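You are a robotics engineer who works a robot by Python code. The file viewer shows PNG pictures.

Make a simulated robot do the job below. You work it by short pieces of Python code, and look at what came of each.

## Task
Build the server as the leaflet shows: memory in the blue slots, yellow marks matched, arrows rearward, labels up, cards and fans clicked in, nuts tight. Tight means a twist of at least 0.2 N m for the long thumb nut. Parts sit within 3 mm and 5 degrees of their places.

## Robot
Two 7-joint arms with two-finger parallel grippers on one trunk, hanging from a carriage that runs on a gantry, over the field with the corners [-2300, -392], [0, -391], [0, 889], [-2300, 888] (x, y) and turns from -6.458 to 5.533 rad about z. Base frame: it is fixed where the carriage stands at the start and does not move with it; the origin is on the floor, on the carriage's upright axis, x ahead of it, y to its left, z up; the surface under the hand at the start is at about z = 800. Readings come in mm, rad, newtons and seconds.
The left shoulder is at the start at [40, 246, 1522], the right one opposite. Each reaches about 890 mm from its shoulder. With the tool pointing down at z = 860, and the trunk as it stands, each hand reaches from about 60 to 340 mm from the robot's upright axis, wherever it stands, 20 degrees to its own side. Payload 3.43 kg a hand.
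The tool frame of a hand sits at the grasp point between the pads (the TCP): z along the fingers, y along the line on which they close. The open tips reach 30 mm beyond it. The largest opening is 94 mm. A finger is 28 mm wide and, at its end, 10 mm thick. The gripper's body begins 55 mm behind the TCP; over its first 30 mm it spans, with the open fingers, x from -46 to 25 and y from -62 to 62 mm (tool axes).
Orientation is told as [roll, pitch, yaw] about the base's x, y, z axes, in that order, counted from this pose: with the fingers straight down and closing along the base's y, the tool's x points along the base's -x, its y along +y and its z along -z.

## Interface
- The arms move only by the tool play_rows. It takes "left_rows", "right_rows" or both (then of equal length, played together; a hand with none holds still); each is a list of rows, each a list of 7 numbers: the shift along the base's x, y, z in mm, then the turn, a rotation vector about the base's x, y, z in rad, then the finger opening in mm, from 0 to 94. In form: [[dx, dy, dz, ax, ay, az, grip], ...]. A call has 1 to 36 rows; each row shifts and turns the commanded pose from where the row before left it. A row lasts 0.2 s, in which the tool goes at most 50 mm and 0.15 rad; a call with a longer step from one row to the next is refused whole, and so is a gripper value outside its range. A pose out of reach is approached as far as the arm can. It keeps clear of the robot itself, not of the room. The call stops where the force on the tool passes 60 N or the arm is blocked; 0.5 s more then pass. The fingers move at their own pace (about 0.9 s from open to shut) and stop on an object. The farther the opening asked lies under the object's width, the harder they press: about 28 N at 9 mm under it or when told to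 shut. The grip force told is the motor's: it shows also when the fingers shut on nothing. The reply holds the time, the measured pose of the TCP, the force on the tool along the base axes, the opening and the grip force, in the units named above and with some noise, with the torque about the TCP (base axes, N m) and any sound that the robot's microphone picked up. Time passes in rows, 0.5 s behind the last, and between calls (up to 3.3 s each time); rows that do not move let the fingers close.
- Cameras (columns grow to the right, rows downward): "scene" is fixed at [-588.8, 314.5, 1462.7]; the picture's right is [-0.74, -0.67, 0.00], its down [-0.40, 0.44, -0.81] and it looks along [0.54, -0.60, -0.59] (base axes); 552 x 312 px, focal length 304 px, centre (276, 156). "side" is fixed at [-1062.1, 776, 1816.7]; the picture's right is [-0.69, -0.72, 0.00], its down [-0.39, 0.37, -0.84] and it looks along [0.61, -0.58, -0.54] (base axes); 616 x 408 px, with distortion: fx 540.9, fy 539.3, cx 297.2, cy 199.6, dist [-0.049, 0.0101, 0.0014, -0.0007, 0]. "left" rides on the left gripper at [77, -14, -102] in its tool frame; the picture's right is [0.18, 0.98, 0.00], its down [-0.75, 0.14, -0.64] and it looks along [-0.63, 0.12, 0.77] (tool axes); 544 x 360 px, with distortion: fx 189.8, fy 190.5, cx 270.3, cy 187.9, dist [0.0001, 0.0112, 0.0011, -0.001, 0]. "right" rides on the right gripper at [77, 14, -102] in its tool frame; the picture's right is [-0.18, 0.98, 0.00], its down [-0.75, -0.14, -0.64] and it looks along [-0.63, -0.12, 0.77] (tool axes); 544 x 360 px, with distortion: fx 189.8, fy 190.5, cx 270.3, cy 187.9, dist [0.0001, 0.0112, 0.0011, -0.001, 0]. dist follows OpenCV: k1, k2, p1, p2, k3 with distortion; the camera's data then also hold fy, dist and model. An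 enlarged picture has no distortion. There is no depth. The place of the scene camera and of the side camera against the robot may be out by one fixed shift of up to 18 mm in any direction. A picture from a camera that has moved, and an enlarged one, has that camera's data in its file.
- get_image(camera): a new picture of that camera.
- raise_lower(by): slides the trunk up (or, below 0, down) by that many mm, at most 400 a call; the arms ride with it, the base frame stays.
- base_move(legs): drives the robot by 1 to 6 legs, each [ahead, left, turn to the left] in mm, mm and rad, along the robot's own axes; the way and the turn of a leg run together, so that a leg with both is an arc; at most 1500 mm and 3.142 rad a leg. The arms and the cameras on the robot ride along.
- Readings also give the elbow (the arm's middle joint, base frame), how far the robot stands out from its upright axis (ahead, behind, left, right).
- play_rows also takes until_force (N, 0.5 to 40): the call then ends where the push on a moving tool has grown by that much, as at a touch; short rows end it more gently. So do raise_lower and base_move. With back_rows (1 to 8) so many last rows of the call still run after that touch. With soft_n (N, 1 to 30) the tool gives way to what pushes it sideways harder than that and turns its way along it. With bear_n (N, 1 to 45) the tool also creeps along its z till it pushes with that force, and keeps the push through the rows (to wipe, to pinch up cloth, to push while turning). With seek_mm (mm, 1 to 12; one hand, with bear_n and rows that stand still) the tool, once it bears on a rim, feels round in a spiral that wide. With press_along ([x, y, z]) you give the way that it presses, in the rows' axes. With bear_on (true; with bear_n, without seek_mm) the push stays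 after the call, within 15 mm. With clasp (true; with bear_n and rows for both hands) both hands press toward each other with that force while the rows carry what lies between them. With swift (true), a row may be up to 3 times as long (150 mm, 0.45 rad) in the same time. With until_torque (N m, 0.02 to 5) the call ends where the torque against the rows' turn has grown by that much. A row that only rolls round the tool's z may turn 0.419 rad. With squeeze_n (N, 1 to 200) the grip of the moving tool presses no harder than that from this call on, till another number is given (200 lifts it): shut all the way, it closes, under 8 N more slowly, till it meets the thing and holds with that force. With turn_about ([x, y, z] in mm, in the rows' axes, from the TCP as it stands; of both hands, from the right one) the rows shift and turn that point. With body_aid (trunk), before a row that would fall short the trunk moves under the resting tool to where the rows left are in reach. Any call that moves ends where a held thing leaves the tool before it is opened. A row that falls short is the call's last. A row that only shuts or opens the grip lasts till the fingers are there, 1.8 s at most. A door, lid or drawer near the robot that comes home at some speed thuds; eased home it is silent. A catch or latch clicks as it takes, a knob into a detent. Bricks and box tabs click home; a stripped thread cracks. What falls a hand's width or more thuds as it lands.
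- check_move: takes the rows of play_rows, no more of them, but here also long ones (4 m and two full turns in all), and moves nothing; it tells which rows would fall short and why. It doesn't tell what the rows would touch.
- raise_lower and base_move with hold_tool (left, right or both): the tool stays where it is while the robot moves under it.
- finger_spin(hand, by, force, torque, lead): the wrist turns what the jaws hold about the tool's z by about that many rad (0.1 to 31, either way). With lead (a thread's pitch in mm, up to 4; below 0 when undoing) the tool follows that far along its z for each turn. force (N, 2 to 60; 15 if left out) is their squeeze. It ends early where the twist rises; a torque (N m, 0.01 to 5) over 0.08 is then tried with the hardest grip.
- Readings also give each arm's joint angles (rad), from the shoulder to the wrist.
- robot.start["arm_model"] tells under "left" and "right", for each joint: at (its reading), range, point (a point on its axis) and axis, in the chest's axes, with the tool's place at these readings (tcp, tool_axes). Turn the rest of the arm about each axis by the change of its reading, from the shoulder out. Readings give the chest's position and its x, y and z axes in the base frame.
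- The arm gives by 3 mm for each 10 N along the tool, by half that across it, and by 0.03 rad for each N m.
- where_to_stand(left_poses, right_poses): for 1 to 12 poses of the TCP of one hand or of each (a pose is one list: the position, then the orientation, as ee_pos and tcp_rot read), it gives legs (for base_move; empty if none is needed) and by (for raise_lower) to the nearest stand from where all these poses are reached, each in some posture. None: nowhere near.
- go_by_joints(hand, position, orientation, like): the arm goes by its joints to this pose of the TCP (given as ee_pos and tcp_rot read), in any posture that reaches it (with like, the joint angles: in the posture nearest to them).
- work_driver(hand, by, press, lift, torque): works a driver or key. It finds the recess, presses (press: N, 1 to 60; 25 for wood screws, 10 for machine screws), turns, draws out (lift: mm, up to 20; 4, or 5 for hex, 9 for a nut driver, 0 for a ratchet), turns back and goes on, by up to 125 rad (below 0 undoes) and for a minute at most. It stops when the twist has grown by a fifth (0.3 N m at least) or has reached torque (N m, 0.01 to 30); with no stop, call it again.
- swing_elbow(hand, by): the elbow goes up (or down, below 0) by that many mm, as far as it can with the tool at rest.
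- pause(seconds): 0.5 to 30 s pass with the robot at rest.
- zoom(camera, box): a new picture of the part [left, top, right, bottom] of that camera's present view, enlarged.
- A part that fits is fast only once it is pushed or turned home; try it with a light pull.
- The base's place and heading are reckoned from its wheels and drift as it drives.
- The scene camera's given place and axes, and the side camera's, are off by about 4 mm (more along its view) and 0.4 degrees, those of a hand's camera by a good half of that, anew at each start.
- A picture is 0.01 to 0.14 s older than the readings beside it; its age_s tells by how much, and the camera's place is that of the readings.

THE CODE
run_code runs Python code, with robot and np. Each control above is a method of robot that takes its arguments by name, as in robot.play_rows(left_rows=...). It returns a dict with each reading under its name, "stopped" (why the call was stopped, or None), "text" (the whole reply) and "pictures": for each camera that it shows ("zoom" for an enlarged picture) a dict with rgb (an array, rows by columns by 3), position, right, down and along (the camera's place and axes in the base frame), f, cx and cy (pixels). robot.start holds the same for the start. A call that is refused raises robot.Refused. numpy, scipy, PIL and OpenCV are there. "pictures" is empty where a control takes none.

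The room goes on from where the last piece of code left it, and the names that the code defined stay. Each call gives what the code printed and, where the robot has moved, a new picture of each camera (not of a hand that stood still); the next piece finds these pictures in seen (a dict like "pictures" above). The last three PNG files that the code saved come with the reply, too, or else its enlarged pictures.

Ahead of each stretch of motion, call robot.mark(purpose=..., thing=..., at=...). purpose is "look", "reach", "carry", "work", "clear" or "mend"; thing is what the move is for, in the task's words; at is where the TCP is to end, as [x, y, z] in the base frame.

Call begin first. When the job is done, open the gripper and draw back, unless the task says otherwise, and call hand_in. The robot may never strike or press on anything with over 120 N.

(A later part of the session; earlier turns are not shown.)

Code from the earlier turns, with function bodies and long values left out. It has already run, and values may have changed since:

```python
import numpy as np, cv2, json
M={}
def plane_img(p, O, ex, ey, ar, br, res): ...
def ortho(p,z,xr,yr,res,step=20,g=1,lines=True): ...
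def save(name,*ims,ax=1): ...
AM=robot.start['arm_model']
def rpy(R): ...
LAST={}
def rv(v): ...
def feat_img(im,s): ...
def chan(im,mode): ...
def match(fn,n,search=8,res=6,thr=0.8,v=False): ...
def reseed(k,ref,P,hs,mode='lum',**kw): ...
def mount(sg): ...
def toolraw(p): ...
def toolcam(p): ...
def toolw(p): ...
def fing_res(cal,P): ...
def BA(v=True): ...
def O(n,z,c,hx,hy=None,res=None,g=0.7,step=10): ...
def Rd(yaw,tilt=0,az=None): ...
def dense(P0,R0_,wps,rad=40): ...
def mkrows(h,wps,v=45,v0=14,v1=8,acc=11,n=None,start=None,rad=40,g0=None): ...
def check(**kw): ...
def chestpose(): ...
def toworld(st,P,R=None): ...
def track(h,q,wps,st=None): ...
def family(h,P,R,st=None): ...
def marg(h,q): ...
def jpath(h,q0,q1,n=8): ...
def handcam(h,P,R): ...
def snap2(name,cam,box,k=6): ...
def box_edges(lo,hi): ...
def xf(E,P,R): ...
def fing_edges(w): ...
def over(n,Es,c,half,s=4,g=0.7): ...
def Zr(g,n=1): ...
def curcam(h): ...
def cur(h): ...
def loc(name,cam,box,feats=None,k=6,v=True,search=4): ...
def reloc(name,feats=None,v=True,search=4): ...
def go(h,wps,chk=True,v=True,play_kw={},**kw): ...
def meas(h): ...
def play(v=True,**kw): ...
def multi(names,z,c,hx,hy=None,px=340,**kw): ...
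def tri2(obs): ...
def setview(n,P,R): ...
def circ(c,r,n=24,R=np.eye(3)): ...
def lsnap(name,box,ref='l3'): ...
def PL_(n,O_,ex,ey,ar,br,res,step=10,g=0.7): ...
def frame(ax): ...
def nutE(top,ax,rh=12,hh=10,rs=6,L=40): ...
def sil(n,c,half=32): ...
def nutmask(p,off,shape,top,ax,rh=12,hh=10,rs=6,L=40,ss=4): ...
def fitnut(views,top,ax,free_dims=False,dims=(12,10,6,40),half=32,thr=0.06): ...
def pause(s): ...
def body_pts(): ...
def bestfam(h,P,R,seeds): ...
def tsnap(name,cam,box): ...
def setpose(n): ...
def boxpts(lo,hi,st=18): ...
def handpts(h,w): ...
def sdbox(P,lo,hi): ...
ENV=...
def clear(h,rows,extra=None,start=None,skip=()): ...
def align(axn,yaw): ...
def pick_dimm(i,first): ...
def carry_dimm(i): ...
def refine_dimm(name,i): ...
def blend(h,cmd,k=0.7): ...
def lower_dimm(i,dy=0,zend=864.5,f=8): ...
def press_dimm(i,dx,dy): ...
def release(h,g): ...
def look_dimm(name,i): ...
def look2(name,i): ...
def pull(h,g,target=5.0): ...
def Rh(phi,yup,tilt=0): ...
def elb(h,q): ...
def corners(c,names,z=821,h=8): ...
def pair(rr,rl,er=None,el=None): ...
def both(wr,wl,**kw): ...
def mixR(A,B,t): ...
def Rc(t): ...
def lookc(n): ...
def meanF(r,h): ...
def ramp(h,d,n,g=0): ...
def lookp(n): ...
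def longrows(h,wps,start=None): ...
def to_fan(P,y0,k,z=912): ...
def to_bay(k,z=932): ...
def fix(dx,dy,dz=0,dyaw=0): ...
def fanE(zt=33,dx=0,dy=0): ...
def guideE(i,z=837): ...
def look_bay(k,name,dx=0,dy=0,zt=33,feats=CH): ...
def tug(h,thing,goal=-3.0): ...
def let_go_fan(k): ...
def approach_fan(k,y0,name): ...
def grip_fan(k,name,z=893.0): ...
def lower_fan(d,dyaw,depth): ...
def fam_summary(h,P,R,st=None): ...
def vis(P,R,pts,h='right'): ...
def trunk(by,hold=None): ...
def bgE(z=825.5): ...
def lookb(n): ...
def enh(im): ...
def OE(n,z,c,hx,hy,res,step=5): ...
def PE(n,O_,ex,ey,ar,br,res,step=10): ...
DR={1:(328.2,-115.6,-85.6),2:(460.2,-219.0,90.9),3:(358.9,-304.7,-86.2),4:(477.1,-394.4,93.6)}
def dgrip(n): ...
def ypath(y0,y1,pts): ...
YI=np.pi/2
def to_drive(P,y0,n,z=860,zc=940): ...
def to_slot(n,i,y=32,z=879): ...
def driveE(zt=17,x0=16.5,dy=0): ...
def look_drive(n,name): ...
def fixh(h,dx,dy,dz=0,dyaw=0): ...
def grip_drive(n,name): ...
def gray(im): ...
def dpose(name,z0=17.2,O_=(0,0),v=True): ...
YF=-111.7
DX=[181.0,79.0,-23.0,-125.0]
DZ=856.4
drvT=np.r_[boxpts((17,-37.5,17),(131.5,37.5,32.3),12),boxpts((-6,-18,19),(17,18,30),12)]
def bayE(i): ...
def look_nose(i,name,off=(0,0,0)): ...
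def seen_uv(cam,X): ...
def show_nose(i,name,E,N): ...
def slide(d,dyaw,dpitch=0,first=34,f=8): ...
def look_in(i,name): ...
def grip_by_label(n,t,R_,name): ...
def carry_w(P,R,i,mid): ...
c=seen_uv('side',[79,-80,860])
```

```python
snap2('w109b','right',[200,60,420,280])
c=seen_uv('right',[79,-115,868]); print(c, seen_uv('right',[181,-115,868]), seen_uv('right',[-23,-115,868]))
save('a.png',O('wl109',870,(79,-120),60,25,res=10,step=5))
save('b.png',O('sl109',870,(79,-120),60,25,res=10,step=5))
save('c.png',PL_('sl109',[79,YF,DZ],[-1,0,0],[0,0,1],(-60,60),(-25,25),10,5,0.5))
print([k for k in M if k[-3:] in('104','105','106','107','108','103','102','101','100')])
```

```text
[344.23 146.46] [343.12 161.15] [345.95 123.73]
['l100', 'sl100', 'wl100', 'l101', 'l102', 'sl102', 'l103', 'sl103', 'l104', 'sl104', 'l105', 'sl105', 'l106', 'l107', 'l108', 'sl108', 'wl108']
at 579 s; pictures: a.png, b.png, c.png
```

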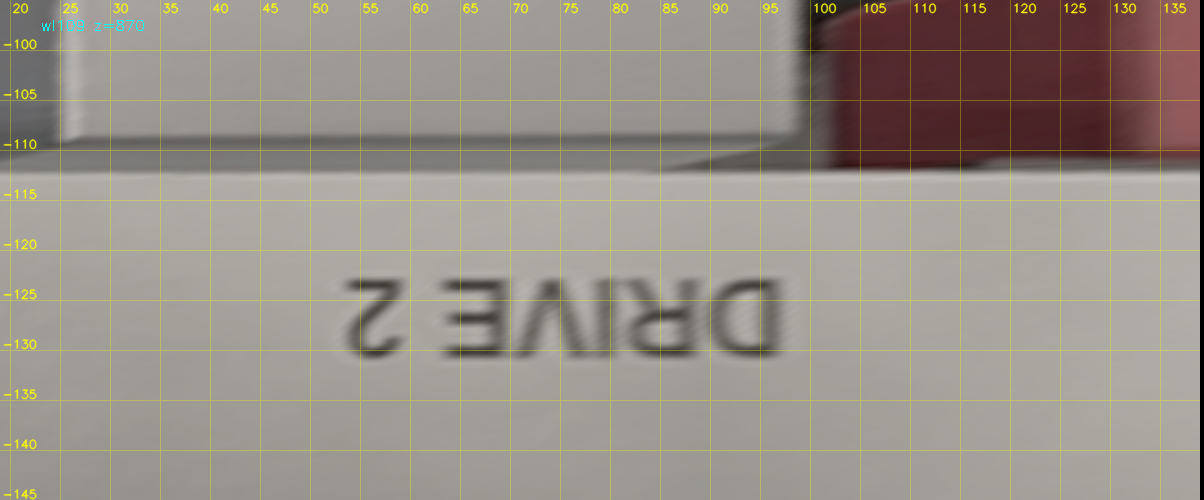

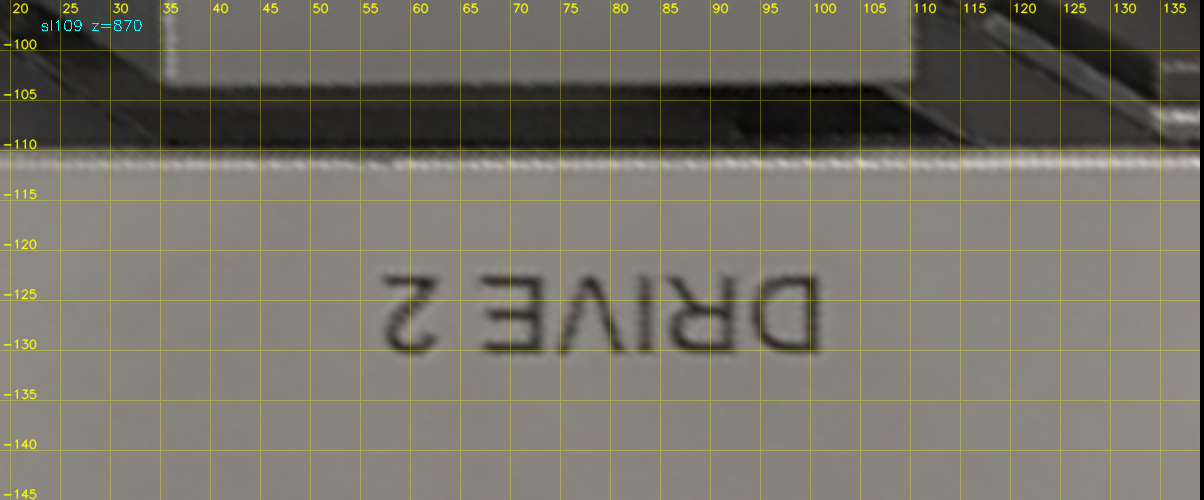

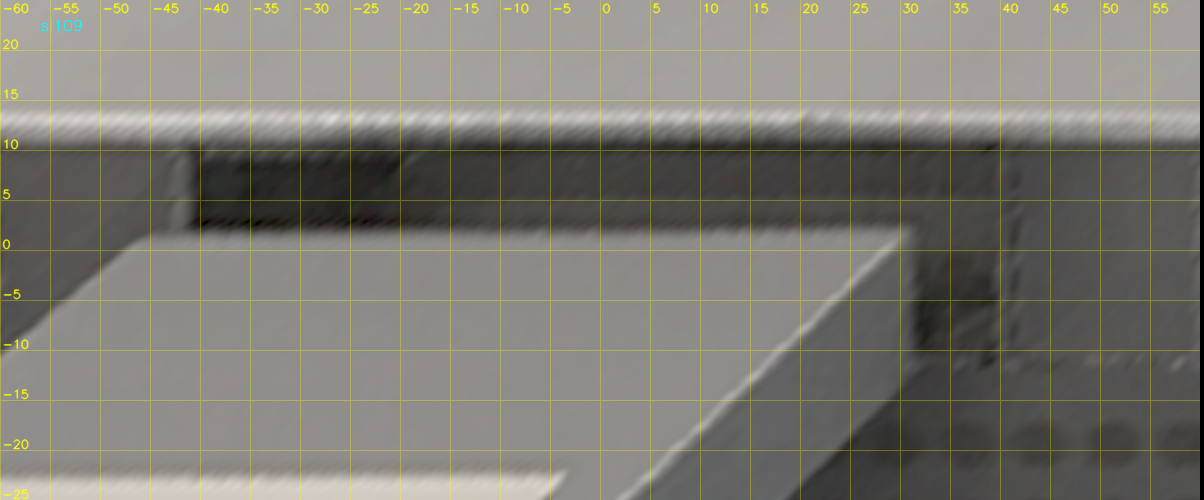

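```python
robot.mark(purpose='work',thing='drive into bay 2',at=[78.5,-89,882])
rows=[[1.4,-2,-1.6,0.004,0,-0.002,0]]+[[0,-3,0,0,0,0,0]]*4+[[0,-5,0,0,0,0,0]]*8
r=play(left_rows=rows,until_force=8)
look_in(1,'l110')
```

```text
t 581.8 stopped: None
  > left joints allow a turn about the tool's z of: [2.967, -6.283]
  > stops so far: 1
  left [ 80.1 -27.6 881.3] rpy [-0.003, 0.005, 1.583] F [0.5, -0.6, -1.0] T [0.12, -0.01, 0.03] w 35.6 gf 27.3 
     q [-0.255, 0.576, -1.66, 1.799, 0.789, -1.127, -2.424]
  est left [ 78.1 -27.  882.4] [0.0, 0.004, 1.584] commanded (measured differs by [-0.4  0.4 -0.3])
at 582 s; pictures: scene, left, side, a.png
```

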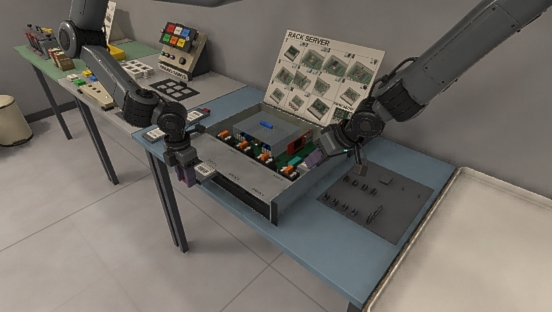

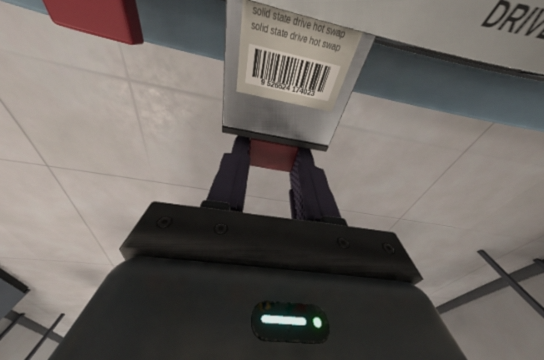

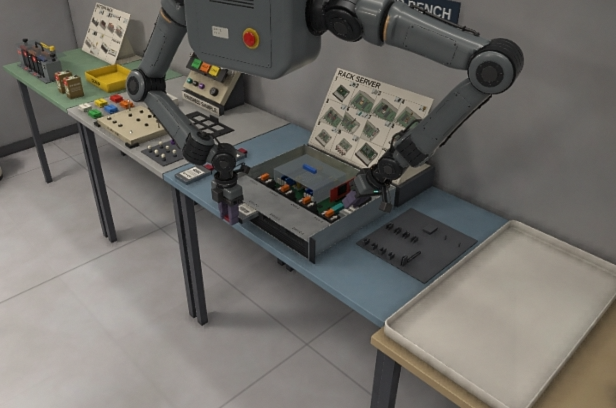

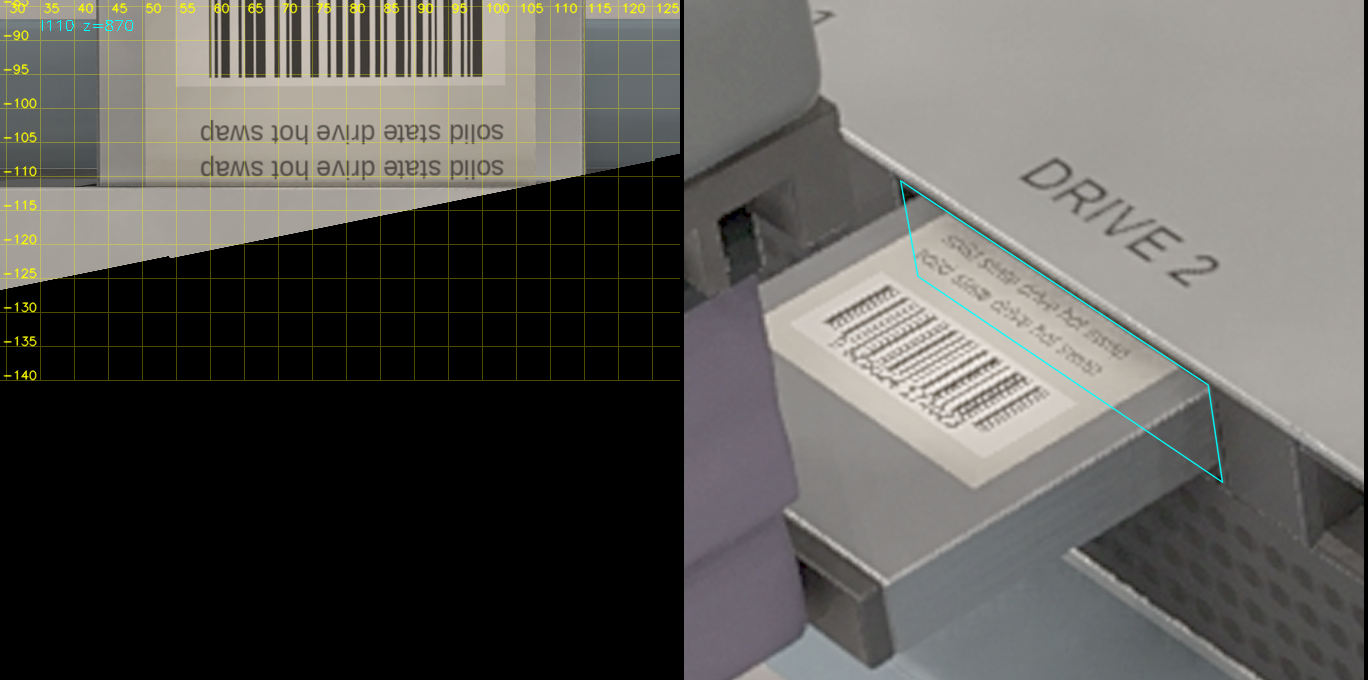

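```python
r=play(left_rows=[[0,-5,0,0,0,0,0]]*11+[[0,-2,0,0,0,0,0]]*8,until_force=10)
print(r['text'])
look_in(1,'l111')
```

```text
t 586.2 stopped: stopped in row 19 (left hand): the force on the tool changed by as much as was asked; the commanded pose now lies on the row's line, as far along as the tool got
  > left joints allow a turn about the tool's z of: [2.967, -3.316]
  > stops so far: 1
  > stopped in row 19 (left hand): the force on the tool changed by as much as was asked; the commanded pose now lies on the row's line, as far along as the tool got
  left [ 80.2 -89.4 881.8] rpy [-0.006, 0.002, 1.579] F [1.2, 2.6, -0.6] T [0.13, 0.01, -0.06] w 35.6 gf 28.3 
     q [-0.241, 0.562, -1.482, 1.833, 0.574, -1.203, -2.389]
  est left [ 78.69 -88.42 881.84] [-0.002, 0.002, 1.581] measured
clock: 586.2
left_ee_pos: [80.2, -89.4, 881.8]
left_tcp_rot: [-0.006, 0.002, 1.579]
left_wrist_force: [1.2, 2.6, -0.6]
left_wrist_torque: [0.13, 0.01, -0.06]
left_grip_width: 35.6
left_gripper_force: 28.3
left_joint angles: [-0.241, 0.562, -1.482, 1.833, 0.574, -1.203, -2.389]
left_elbow: [382.6, 14.2, 1215.3]
right_ee_pos: [-243.6, -230.2, 990.3]
right_tcp_rot: [0.259, -0.57, -0.333]
right_wrist_force: [0.3, 0.3, -1.6]
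right_wrist_torque: [0.01, 0.04, 0.01]
right_grip_width: 20.5
right_gripper_force: 0.0
right_joint angles: [0.508, 1.452, -2.018, 2.152, 0.026, -0.072, 0.525]
right_elbow: [-561.0, -276.1, 1444.7]
left joints allow a turn about the tool's z of: [2.967, -3.316]
trunk travel left (down, up): [-663.0, 118.0]
robot x, y, heading: [-0.3, -97.1, -1.364]
stands out: [212.0, 94.0, 467.0, 652.0]
chest position: [-2.0, -95.3, 1510.2]
chest axes: [[0.2058, -0.9786, -0.0004], [0.9786, 0.2058, 0.0004], [-0.0003, -0.0005, 1.0]]
stops so far: 1
stopped in row 19 (left hand): the force on the tool changed by as much as was asked; the commanded pose now lies on the row's line, as far along as the tool got
at 586 s; pictures: scene, left, side, a.png
```

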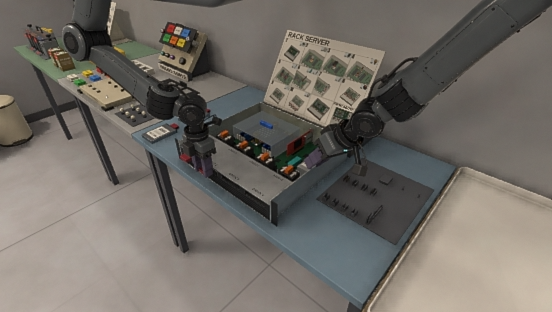

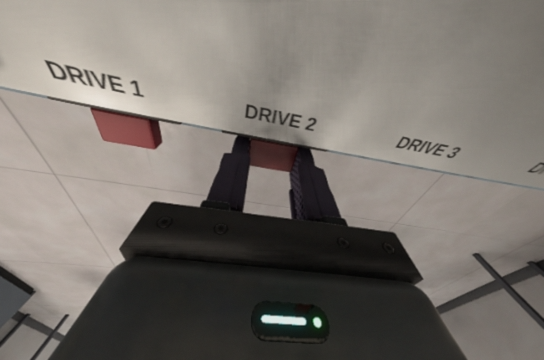

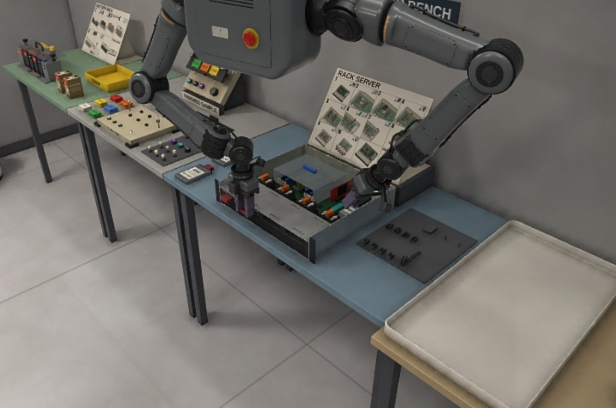

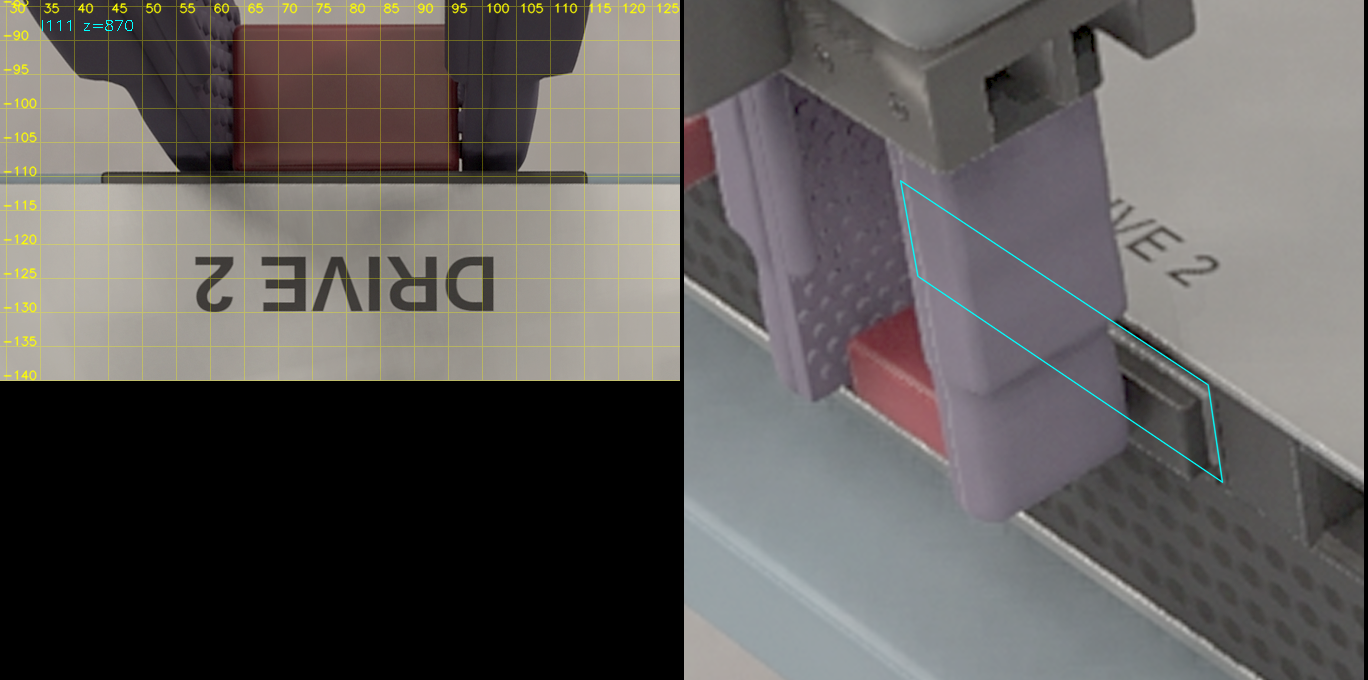

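```python
ENV['dr2']=((41.0,-112,848),(117.0,-83,864))
print(DR)
P,R=cur('left'); G,y1=dgrip(2); print(G,y1)
y0=rpy(R)[2]
w=[((P[0],P[1]+7,P[2]+6),R,50),((P[0]+4,P[1]+10,938),Rd(YI),50)]+[(p,R_,56) for p,R_ in ypath(YI,YI+0.5,[(P[0]+4,P[1]+10,938),(290,-170,950)])]+[(p,R_,56) for p,R_ in ypath(YI+0.5,y1,[(290,-170,950),(G[0],G[1],925)])]+[((G[0],G[1],858),Rd(y1),56)]
rows=mkrows('left',w,g0=50); print(len(rows)); clear('left',rows)
check(left_rows=rows[:36])
```

```text
{1: (328.2, -115.6, -85.6), 2: (460.2, -219.0, 90.9), 3: (358.9, -304.7, -86.2), 4: (477.1, -394.4, 93.6)}
[ 460.28 -224.    834.  ] 4.7280969436526386
31
left clear: {'table': (26, 31), 'wallL': (30, 6), 'cover': (16, 1), 'earL': (30, 6), 'dr1': (29, 1), 'dr2': (-2, 1)}
check: every row is in reach
at 586 s; pictures: scene, side
```

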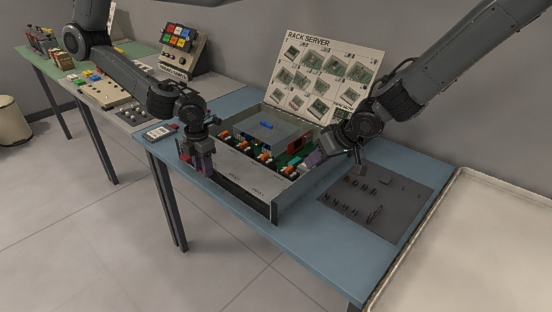

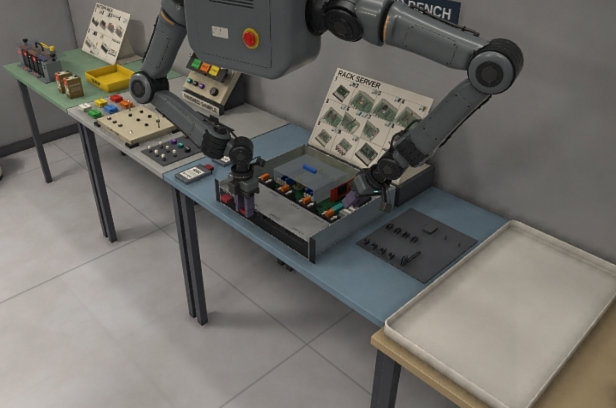

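```python
q0=LAST['left_joint angles'] if 'left_joint angles' in LAST else None
print(q0, AM['left']['range'])
q1,mm,qs=track('left',q0,w); print(q1.round(2),mm.round(2)); print(qs[::8].round(2))
def back_w(G,y1,i):
    a=(G[0],G[1],925)
    return [((G[0],G[1]+2,900),Rd(y1))]+ypath(y1,YI+0.45,[(G[0],G[1]+2,900),(G[0]-20,G[1]+70,935),(350,45,940)])+[((200,60,940),Rd(YI)),((DX[i]+5,52,925),Rd(YI)),((DX[i]-0.15,28,881.3),Rd(YI))]
wb=back_w(G,y1,2)
q2,mm,qs=track('left',q1,wb); print(q2.round(2),mm.round(2)); print(qs[::8].round(2))
rb=mkrows('left',wb,start=(G,Rd(y1)),g0=0); print(len(rb)); clear('left',rb,extra=drvT,start=(G,Rd(y1)))
```

```text
[-0.241, 0.562, -1.482, 1.833, 0.574, -1.203, -2.389] [[-1.15192, 2.96706], [-0.40143, 2.56563], [-2.56563, 2.56563], [0.03491, 2.51327], [-1.46608, 1.46608], [-2.00713, 2.00713], [-3.00197, 3.00197]]
[-0.24 -0.24  0.76  1.62  0.03 -1.28 -1.01] [0.27 0.08 0.83 0.33 0.62 0.55 0.54]
[[-0.24  0.56 -1.48  1.83  0.57 -1.2  -2.39]
 [-0.09  0.63 -1.74  2.01  0.84 -1.32 -2.46]
 [-0.36  0.77 -1.3   2.12  0.56 -1.26 -2.36]
 [-0.73  0.7  -0.64  2.18  0.05 -1.21 -2.19]
 [-0.88  0.39 -0.1   2.17 -0.48 -1.2  -2.1 ]
 [-0.83  0.15  0.16  2.14 -0.74 -1.24 -2.04]
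 [-0.8   0.04  0.26  2.12 -0.76 -1.26 -1.97]
 [-0.76 -0.06  0.34  2.11 -0.76 -1.29 -1.91]
 [-0.72 -0.14  0.42  2.09 -0.74 -1.31 -1.86]
 [-0.67 -0.21  0.49  2.07 -0.7  -1.34 -1.8 ]
 [-0.62 -0.25  0.55  2.05 -0.65 -1.36 -1.74]
 [-0.57 -0.29  0.59  2.04 -0.58 -1.38 -1.67]
 [-0.53 -0.31  0.63  2.02 -0.51 -1.4  -1.6 ]
 [-0.48 -0.32  0.66  2.   -0.42 -1.41 -1.51]
 [-0.44 -0.32  0.68  1.97 -0.34 -1.43 -1.43]
 [-0.4  -0.32  0.7   1.95 -0.25 -1.44 -1.33]
 [-0.37 -0.31  0.71  1.92 -0.17 -1.45 -1.24]
 [-0.33 -0.3   0.73  1.9  -0.08 -1.45 -1.14]
 [-0.3  -0.28  0.73  1.86  0.01 -1.46 -1.04]
 [-0.26 -0.26  0.75  1.71  0.03 -1.35 -1.01]]
[-1.14 -1.17  0.61  1.62 -0.21 -0.21 -4.54] [-0.15 -0.85  1.29  0.44  0.36  0.58 -1.55]
[[-0.24 -0.24  0.76  1.62  0.03 -1.28 -1.01]
 [-0.28 -0.28  0.77  1.8  -0.01 -1.4  -1.05]
 [-0.31 -0.32  0.82  1.85 -0.13 -1.41 -1.19]
 [-0.32 -0.36  0.89  1.9  -0.26 -1.42 -1.33]
 [-0.32 -0.41  0.98  1.95 -0.39 -1.43 -1.47]
 [-0.32 -0.45  1.06  1.98 -0.52 -1.42 -1.62]
 [-0.32 -0.48  1.14  2.   -0.65 -1.4  -1.76]
 [-0.33 -0.5   1.21  2.01 -0.78 -1.37 -1.89]
 [-0.35 -0.51  1.26  2.01 -0.92 -1.33 -2.  ]
 [-0.4  -0.51  1.28  2.01 -1.03 -1.28 -2.09]
 [-0.48 -0.5   1.25  2.01 -1.09 -1.22 -2.2 ]
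 [-0.57 -0.49  1.21  2.02 -1.1  -1.15 -2.34]
 [-0.66 -0.48  1.16  2.02 -1.09 -1.08 -2.51]
 [-0.74 -0.48  1.12  2.02 -1.06 -1.02 -2.7 ]
 [-0.82 -0.48  1.08  2.02 -1.03 -0.95 -2.89]
 [-0.91 -0.54  1.02  2.03 -0.94 -0.89 -3.16]
 [-1.02 -0.7   0.9   2.07 -0.73 -0.82 -3.56]
 [-1.13 -0.86  0.77  2.07 -0.56 -0.72 -3.97]
 [-1.2  -1.02  0.7   2.02 -0.46 -0.6  -4.2 ]
 [-1.25 -1.15  0.65  1.94 -0.4  -0.47 -4.37]
 [-1.29 -1.23  0.62  1.82 -0.38 -0.32 -4.5 ]
 [-1.21 -1.2   0.61  1.67 -0.27 -0.22 -4.55]]
34
left clear: {'table': (14, 1), 'wallL': (37, 25), 'cover': (8, 34), 'earL': (36, 25), 'dr1': (39, 28), 'dr2': (25, 32)}
at 586 s; pictures: none, as the robot has not moved
```

```python
full=w+[(G,Rd(y1))]+wb+[((DX[2],-89,881.3),Rd(YI))]
lr=longrows('left',full); print(len(lr))
r=check(left_rows=lr)
for k,v in r.items():
    if k not in('text','pictures'): print(k,v)
```

```text
15
check: every row is in reach
stopped None
every row is in reach
at 586 s; pictures: scene, side
```

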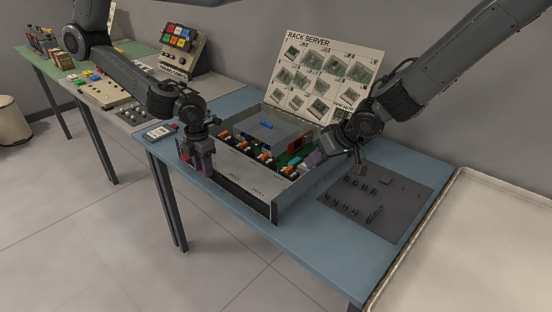

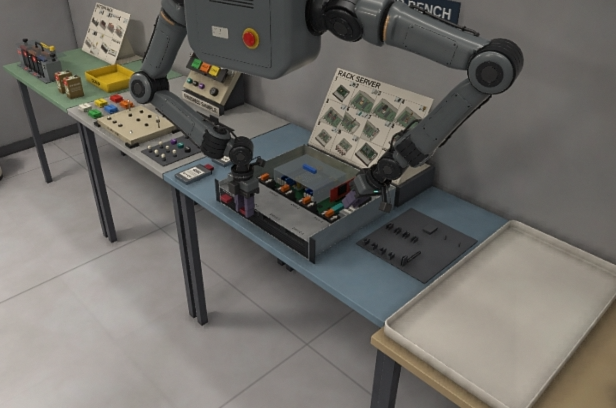

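```python
robot.mark(purpose='clear',thing='drive in bay 2',at=[82,-78,938])
play(left_rows=Zr(50))
P,R=cur('left')
w=[((P[0],P[1]+7,P[2]+6),R,50),((P[0]+4,P[1]+10,938),Rd(YI),50)]+[(p,R_,56) for p,R_ in ypath(YI,YI+0.5,[(P[0]+4,P[1]+10,938),(290,-170,950)])]+[(p,R_,56) for p,R_ in ypath(YI+0.5,y1,[(290,-170,950),(G[0],G[1],925)])]+[((G[0],G[1],858),Rd(y1),56)]
rows=mkrows('left',w); clear('left',rows)
c=check(left_rows=rows); assert 'every row' in c['text']
robot.mark(purpose='reach',thing='third drive',at=[float(G[0]),float(G[1]),834])
play(left_rows=rows)
tsnap('l112','left',[130,0,440,220]); t,R_=dpose('l112T',z0=41)
P,R=cur('left'); print('grip at',P+R@t,'planned',G)
save('a.png',PL_('l112T',[0,0,41],[0,1,0],[1,0,0],(-50,50),(-20,100),5,5,0.6))
```

```text
t 587.0 stopped: None
  > left joints allow a turn about the tool's z of: [2.967, -3.316]
  > stops so far: 1
  left [ 78.8 -91.9 881.3] rpy [-0.004, 0.004, 1.579] F [0.3, 1.1, 0.4] T [-0.01, 0.0, -0.01] w 50.6 gf 0.1 
     q [-0.241, 0.559, -1.477, 1.833, 0.571, -1.206, -2.389]
  est left [ 78.69 -88.42 881.84] [-0.002, 0.002, 1.581] commanded (measured differs by [-1.5 -2.   0. ])
left clear: {'table': (26, 31), 'wallL': (30, 6), 'cover': (16, 1), 'earL': (30, 6), 'dr1': (29, 1), 'dr2': (-2, 1)}
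check: every row is in reach
t 593.8 stopped: None
  > left joints allow a turn about the tool's z of: [4.363, -1.222]
  > stops so far: 1
  left [ 461.4 -226.4  856.3] rpy [0.001, 0.005, -1.556] F [0.5, -0.3, -0.1] T [0.04, 0.01, 0.05] w 56.6 gf 0.0 
     q [-0.354, -0.017, 0.621, 1.576, -0.571, -1.225, -0.243]
  est left [ 460.28 -224.    858.  ] [0.0, 0.0, -1.555] commanded (measured differs by [ 0.8 -0.2 -1.5])
l112T cc 0.920 turn mrad [-5.7 -7.6  1.2] face [18.88  1.29 47.46] nose [132.87   1.43  48.32]
grip at [ 461.53 -222.32  835.37] planned [ 460.28 -224.    834.  ]
at 594 s; pictures: scene, left, side, a.png
```

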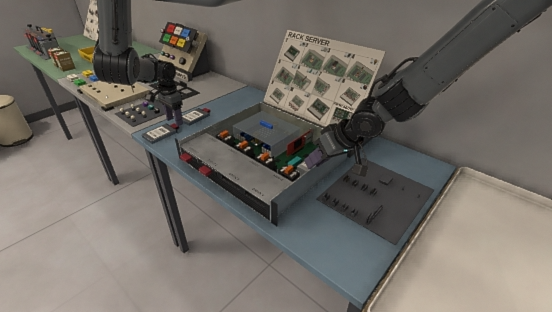

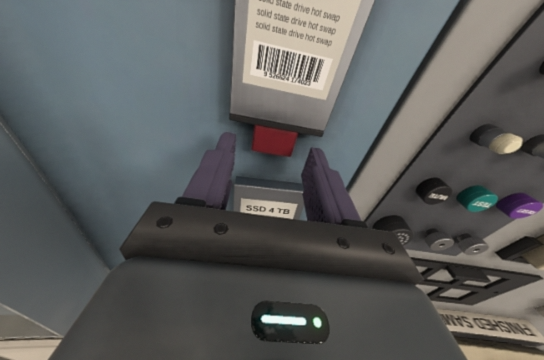

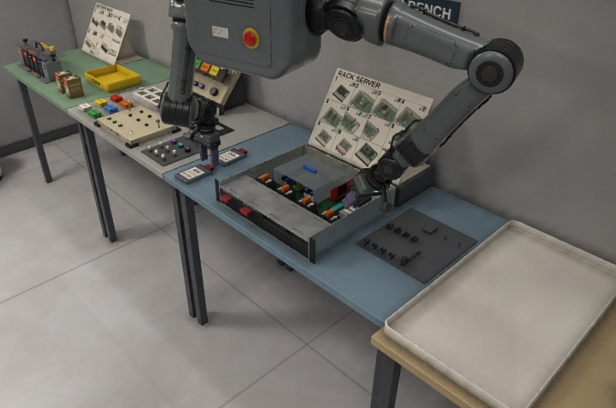

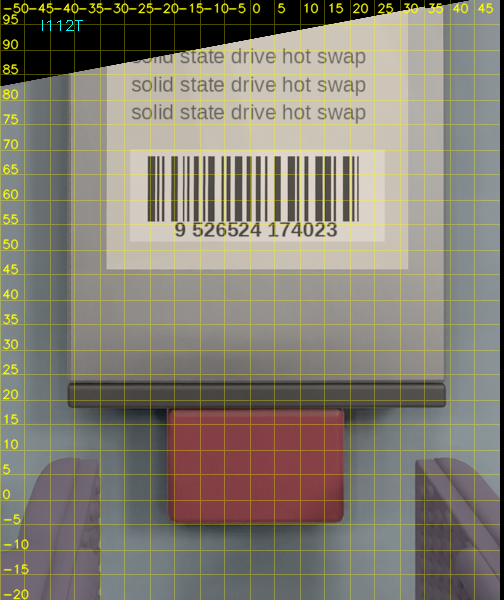

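```python
grip_by_label(2,t,R_,'l113')
```

```text
t 595.1 stopped: None
  > left joints allow a turn about the tool's z of: [4.363, -1.396]
  > stops so far: 1
  left [ 462.2 -225.   833.8] rpy [0.006, -0.002, -1.553] F [-0.3, -0.6, 0.2] T [-0.01, 0.02, -0.04] w 50.6 gf 0.1 
     q [-0.354, 0.021, 0.571, 1.496, -0.511, -1.15, -0.253]
  est left [ 461.53 -222.32  835.37] [0.003, -0.004, -1.556] commanded (measured differs by [ 0.7 -0.1  0.7])
t 596.3 stopped: None
  > left joints allow a turn about the tool's z of: [4.363, -1.396]
  > stops so far: 1
  left [ 462.6 -224.8  833.8] rpy [0.006, -0.002, -1.553] F [-0.5, 0.0, 0.2] T [0.0, 0.02, 0.02] w 35.3 gf 28.0 
     q [-0.354, 0.023, 0.572, 1.496, -0.513, -1.15, -0.251]
  est left [ 461.53 -222.32  835.37] [0.003, -0.004, -1.556] commanded (measured differs by [ 0.4  0.2 -0. ])
l113T cc 0.925 turn mrad [ 0.5  2.8 -1.2] face [18.4  -0.11 25.75] nose [132.4   -0.24  25.43]
hand [ 460.23 -225.83  835.3 ] measured [ 463.09 -224.89  834.08]
at 596 s; pictures: scene, left, side, a.png
```

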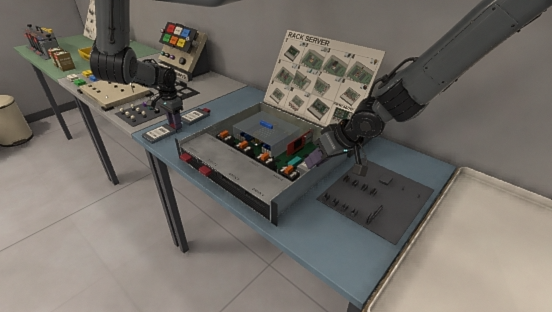

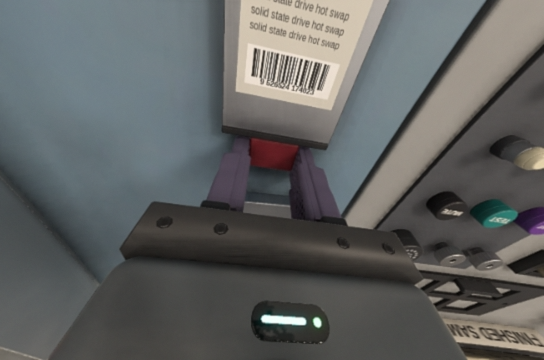

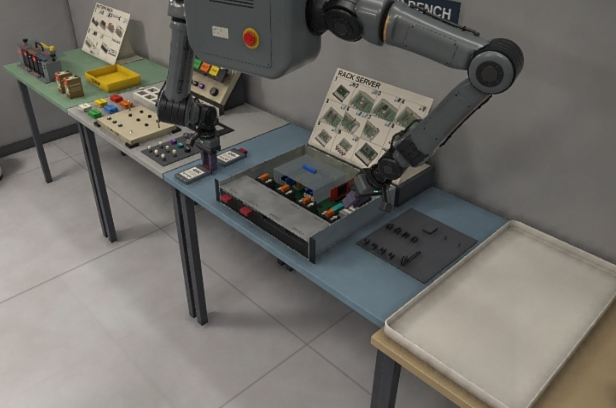

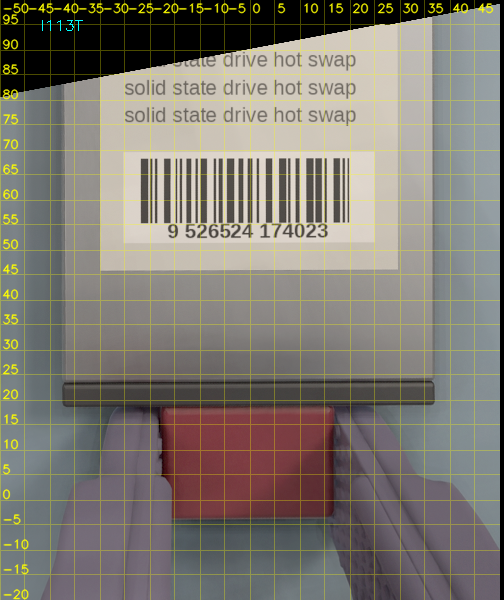

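```python
blend('left',meas('left')[0],0.6)
P,R=cur('left')
def back_w(P,R,y1,i,pts):
    a=(P[0],P[1]+2,905)
    return [(a,R)]+ypath(y1,YI+0.45,[a]+pts)+[((200,60,940),Rd(YI)),((DX[i]+8,52,920),Rd(YI)),((DX[i]-0.15,29,882),Rd(YI))]
wb=back_w(P,R,y1,2,[(P[0]-20,P[1]+70,935),(350,45,940)])
rb=mkrows('left',wb); print(len(rb)); clear('left',rb,extra=drvT)
c=check(left_rows=rb); assert 'every row' in c['text']
robot.mark(purpose='carry',thing='drive into bay 3',at=[DX[2],29,882])
play(left_rows=rb)
N,F=look_nose(2,'l114')
```

```text
34
left clear: {'table': (14, 1), 'wallL': (36, 25), 'cover': (9, 34), 'earL': (35, 25), 'dr1': (38, 28), 'dr2': (23, 32)}
check: every row is in reach
t 606.3 stopped: None
  > left joints allow a turn about the tool's z of: [2.967, -6.283]
  > stops so far: 1
  left [-21.   29.  879.7] rpy [0.002, -0.005, 1.578] F [-0.2, -0.1, -1.9] T [0.11, 0.01, 0.0] w 35.3 gf 27.7 
     q [-0.452, 0.271, -1.637, 1.517, 1.045, -1.026, -2.674]
  est left [-23.15  29.   882.  ] [0.0, 0.0, 1.571] commanded (measured differs by [ 0.4  0.2 -0.6])
l114T cc 0.926 turn mrad [0.5 4.6 0.2] face [18.33 -0.12 25.77] nose [132.33  -0.1   25.24]
nose [ -23.05 -103.33  856.76] face [-23.03  10.67 856.23] bay -23.0 -111.7 856.4
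at 606 s; pictures: scene, left, side, a.png, b.png
```

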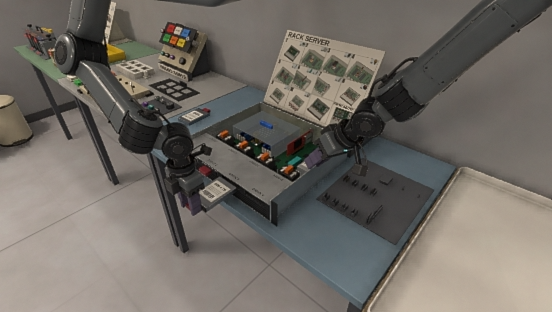

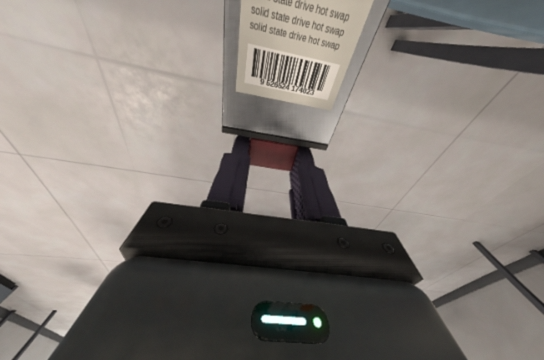

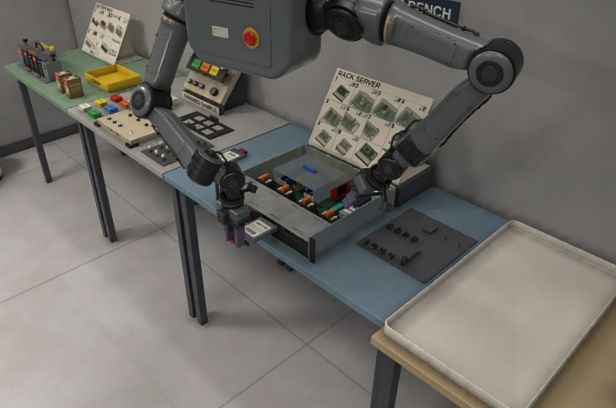

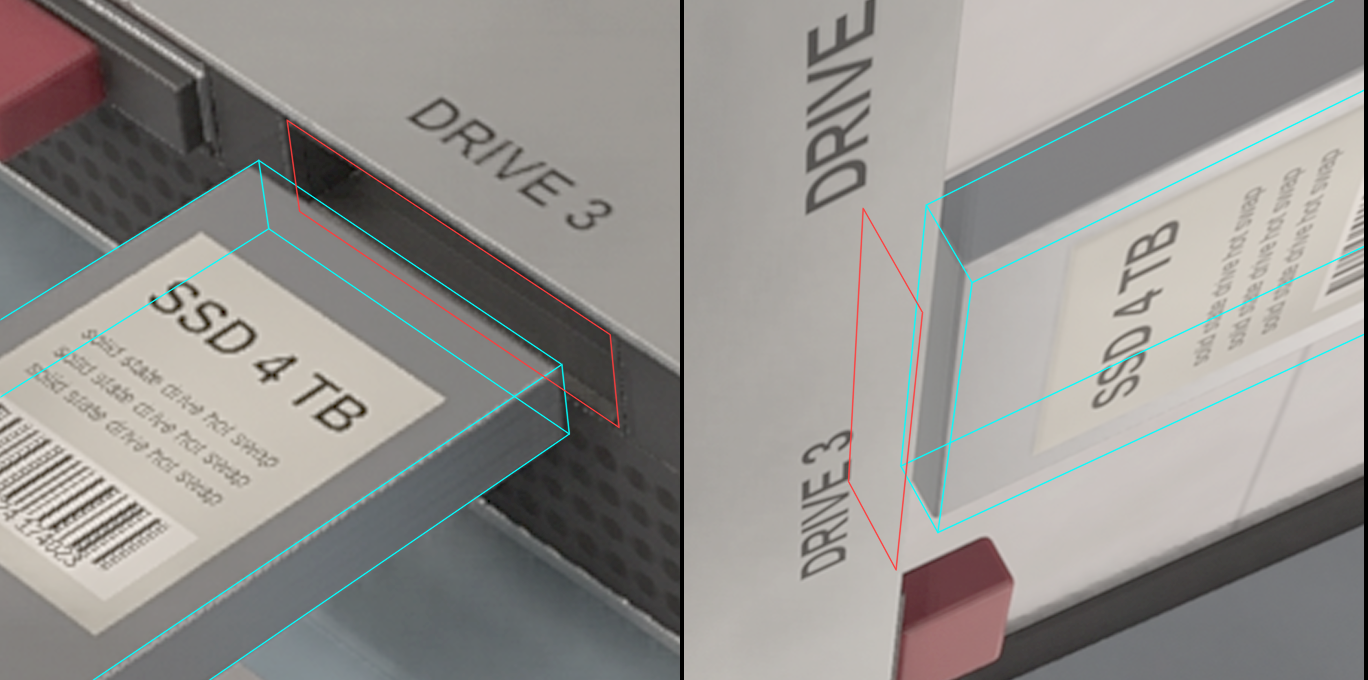

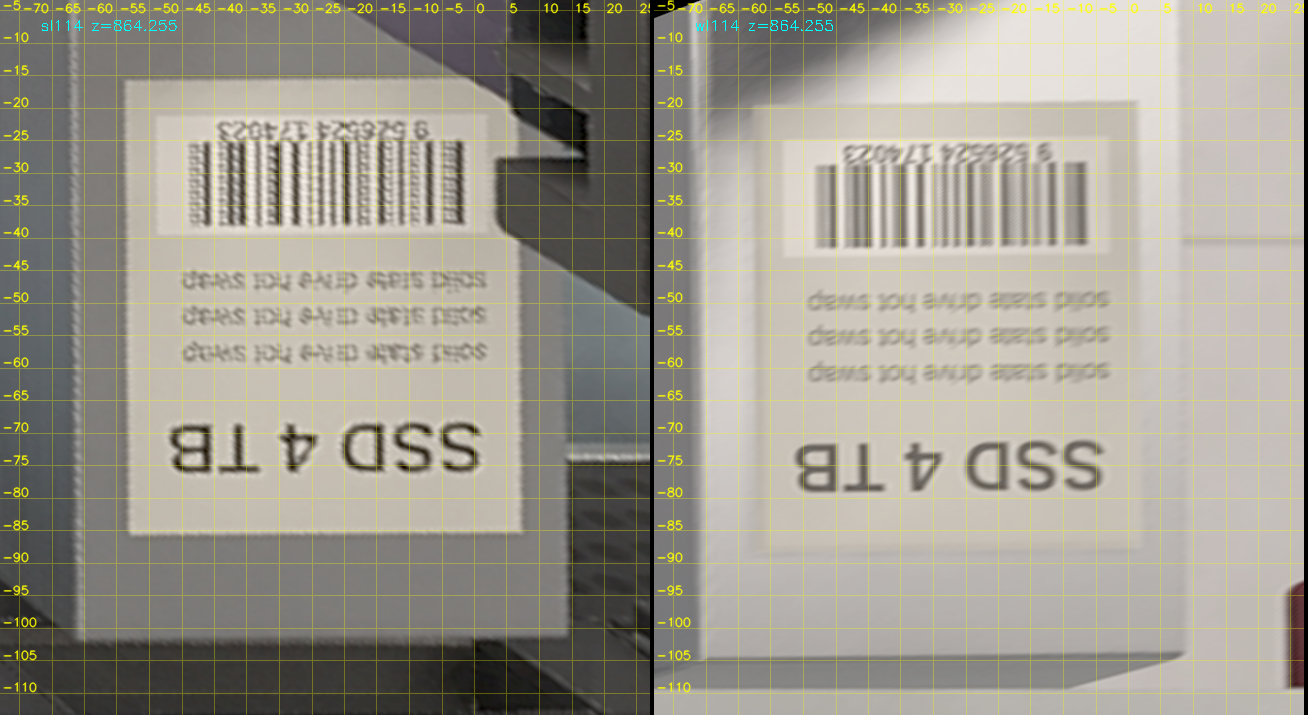

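```python
def omatch(n1,n2,z,c,hx,hy,res=8):
    a=[cv2.cvtColor(ortho(M[n],z,(c[0]-hx-m,c[0]+hx+m),(c[1]-hy-m,c[1]+hy+m),res,0,1.0),cv2.COLOR_RGB2GRAY).astype(np.float32) if False else None for n,m in((n1,0),(n2,8))]
def pim(n,z,c,hx,hy,res=8):
    return gray(plane_img(M[n],np.array([c[0],c[1],z]),np.array([1.,0,0]),np.array([0,1.,0]),(-hx,hx),(-hy,hy),res))
def omatch(n1,n2,z,c,hx,hy,res=8,m=8):
    "place in n2 minus place in n1"
    a=pim(n1,z,c,hx,hy,res); b=pim(n2,z,c,hx+m,hy+m,res)
    f=lambda im:cv2.GaussianBlur(im,(0,0),3)-cv2.GaussianBlur(im,(0,0),20)
    cc=cv2.matchTemplate(f(b.astype(np.float32)),f(a.astype(np.float32)),cv2.TM_CCOEFF_NORMED); _,mx,_,l=cv2.minMaxLoc(cc)
    return np.array([l[0]/res-m,-(l[1]/res-m)]),mx
def tri_label(i,name,N):
    s,w_='s'+name,'w'+name; zt=N[2]+7.5
    b,q=omatch(s,w_,870,(DX[i],-126.5),25,7); print('bias',b,round(q,2))
    for y in(N[1]+72,N[1]+30):
        c=(N[0],y); d,q=omatch(s,w_,zt,c,26,8); d=d-b
        X=np.array([c[0],c[1],zt]); sl=[(X-M[n]['position'])[:2]/(M[n]['position'][2]-zt) for n in(s,w_)]; k=sl[1]-sl[0]
        print('y %.0f'%y,'diff',d.round(2),round(q,2),'height over plane by x %.2f by y %.2f'%(d[0]/k[0],d[1]/k[1]),'scene slope',sl[0].round(2))
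tri_label(1,'l109',np.array([77.5,-105.2,859.36]))
tri_label(2,'l114',N)
save('a.png',O('sl114',870,(DX[2],-120),50,20,res=6.5,step=5),O('wl114',870,(DX[2],-120),50,20,res=6.5,step=5))
save('c.png',PL_('sl114',[DX[2],YF,DZ],[-1,0,0],[0,0,1],(-60,60),(-25,25),10,5,0.5))
```

```text
bias [-3.88 -0.38] 0.96
y -33 diff [-1.5 -1.5] 0.82 height over plane by x -0.99 by y -0.94 scene slope [ 1.12 -0.58]
y -75 diff [-1.38 -1.  ] 0.95 height over plane by x -0.91 by y -0.70 scene slope [ 1.12 -0.65]
bias [-2.75 -0.5 ] 0.98
y -31 diff [-1.88 -2.88] 0.92 height over plane by x -1.79 by y -1.80 scene slope [ 0.95 -0.57]
y -73 diff [-1.75 -2.38] 0.97 height over plane by x -1.67 by y -1.68 scene slope [ 0.95 -0.64]
at 606 s; pictures: a.png, c.png
```

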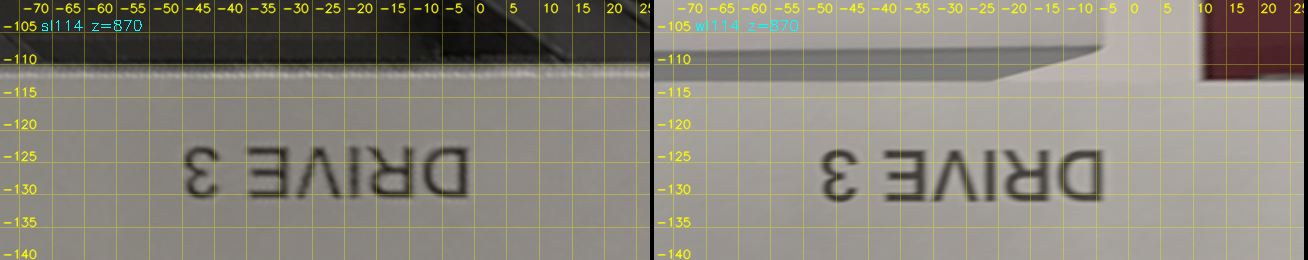

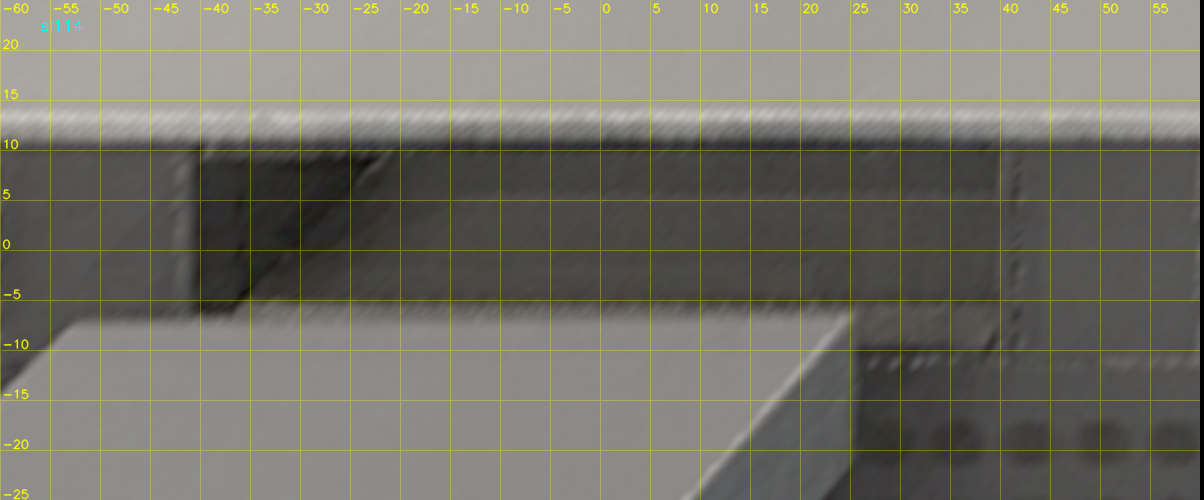

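```python
robot.mark(purpose='work',thing='drive into bay 3',at=[DX[2],-89,883])
rows=[[-0.4,-3,1.4,0,0,-0.009,0]]+[[0,-3,0,0,0,0,0]]*4+[[0,-5,0,0,0,0,0]]*19+[[0,-2,0,0,0,0,0]]*10
c=check(left_rows=rows); assert 'every row' in c['text']
r=play(left_rows=rows,until_force=10)
look_in(2,'l115')
```

```text
check: every row is in reach
t 613.5 stopped: stopped in row 33 (left hand): the force on the tool changed by as much as was asked; the commanded pose now lies on the row's line, as far along as the tool got
  > left joints allow a turn about the tool's z of: [3.142, -2.443]
  > stops so far: 1
  > stopped in row 33 (left hand): the force on the tool changed by as much as was asked; the commanded pose now lies on the row's line, as far along as the tool got
  left [-21.6 -89.3 882.2] rpy [0.003, -0.007, 1.565] F [-0.3, 3.0, -2.0] T [0.23, 0.01, 0.14] w 35.3 gf 28.1 
     q [-0.22, 0.267, -1.595, 1.621, 0.822, -1.265, -2.557]
  est left [-23.48 -89.99 883.66] [-0.0, -0.001, 1.558] measured
at 614 s; pictures: scene, left, side, a.png
```

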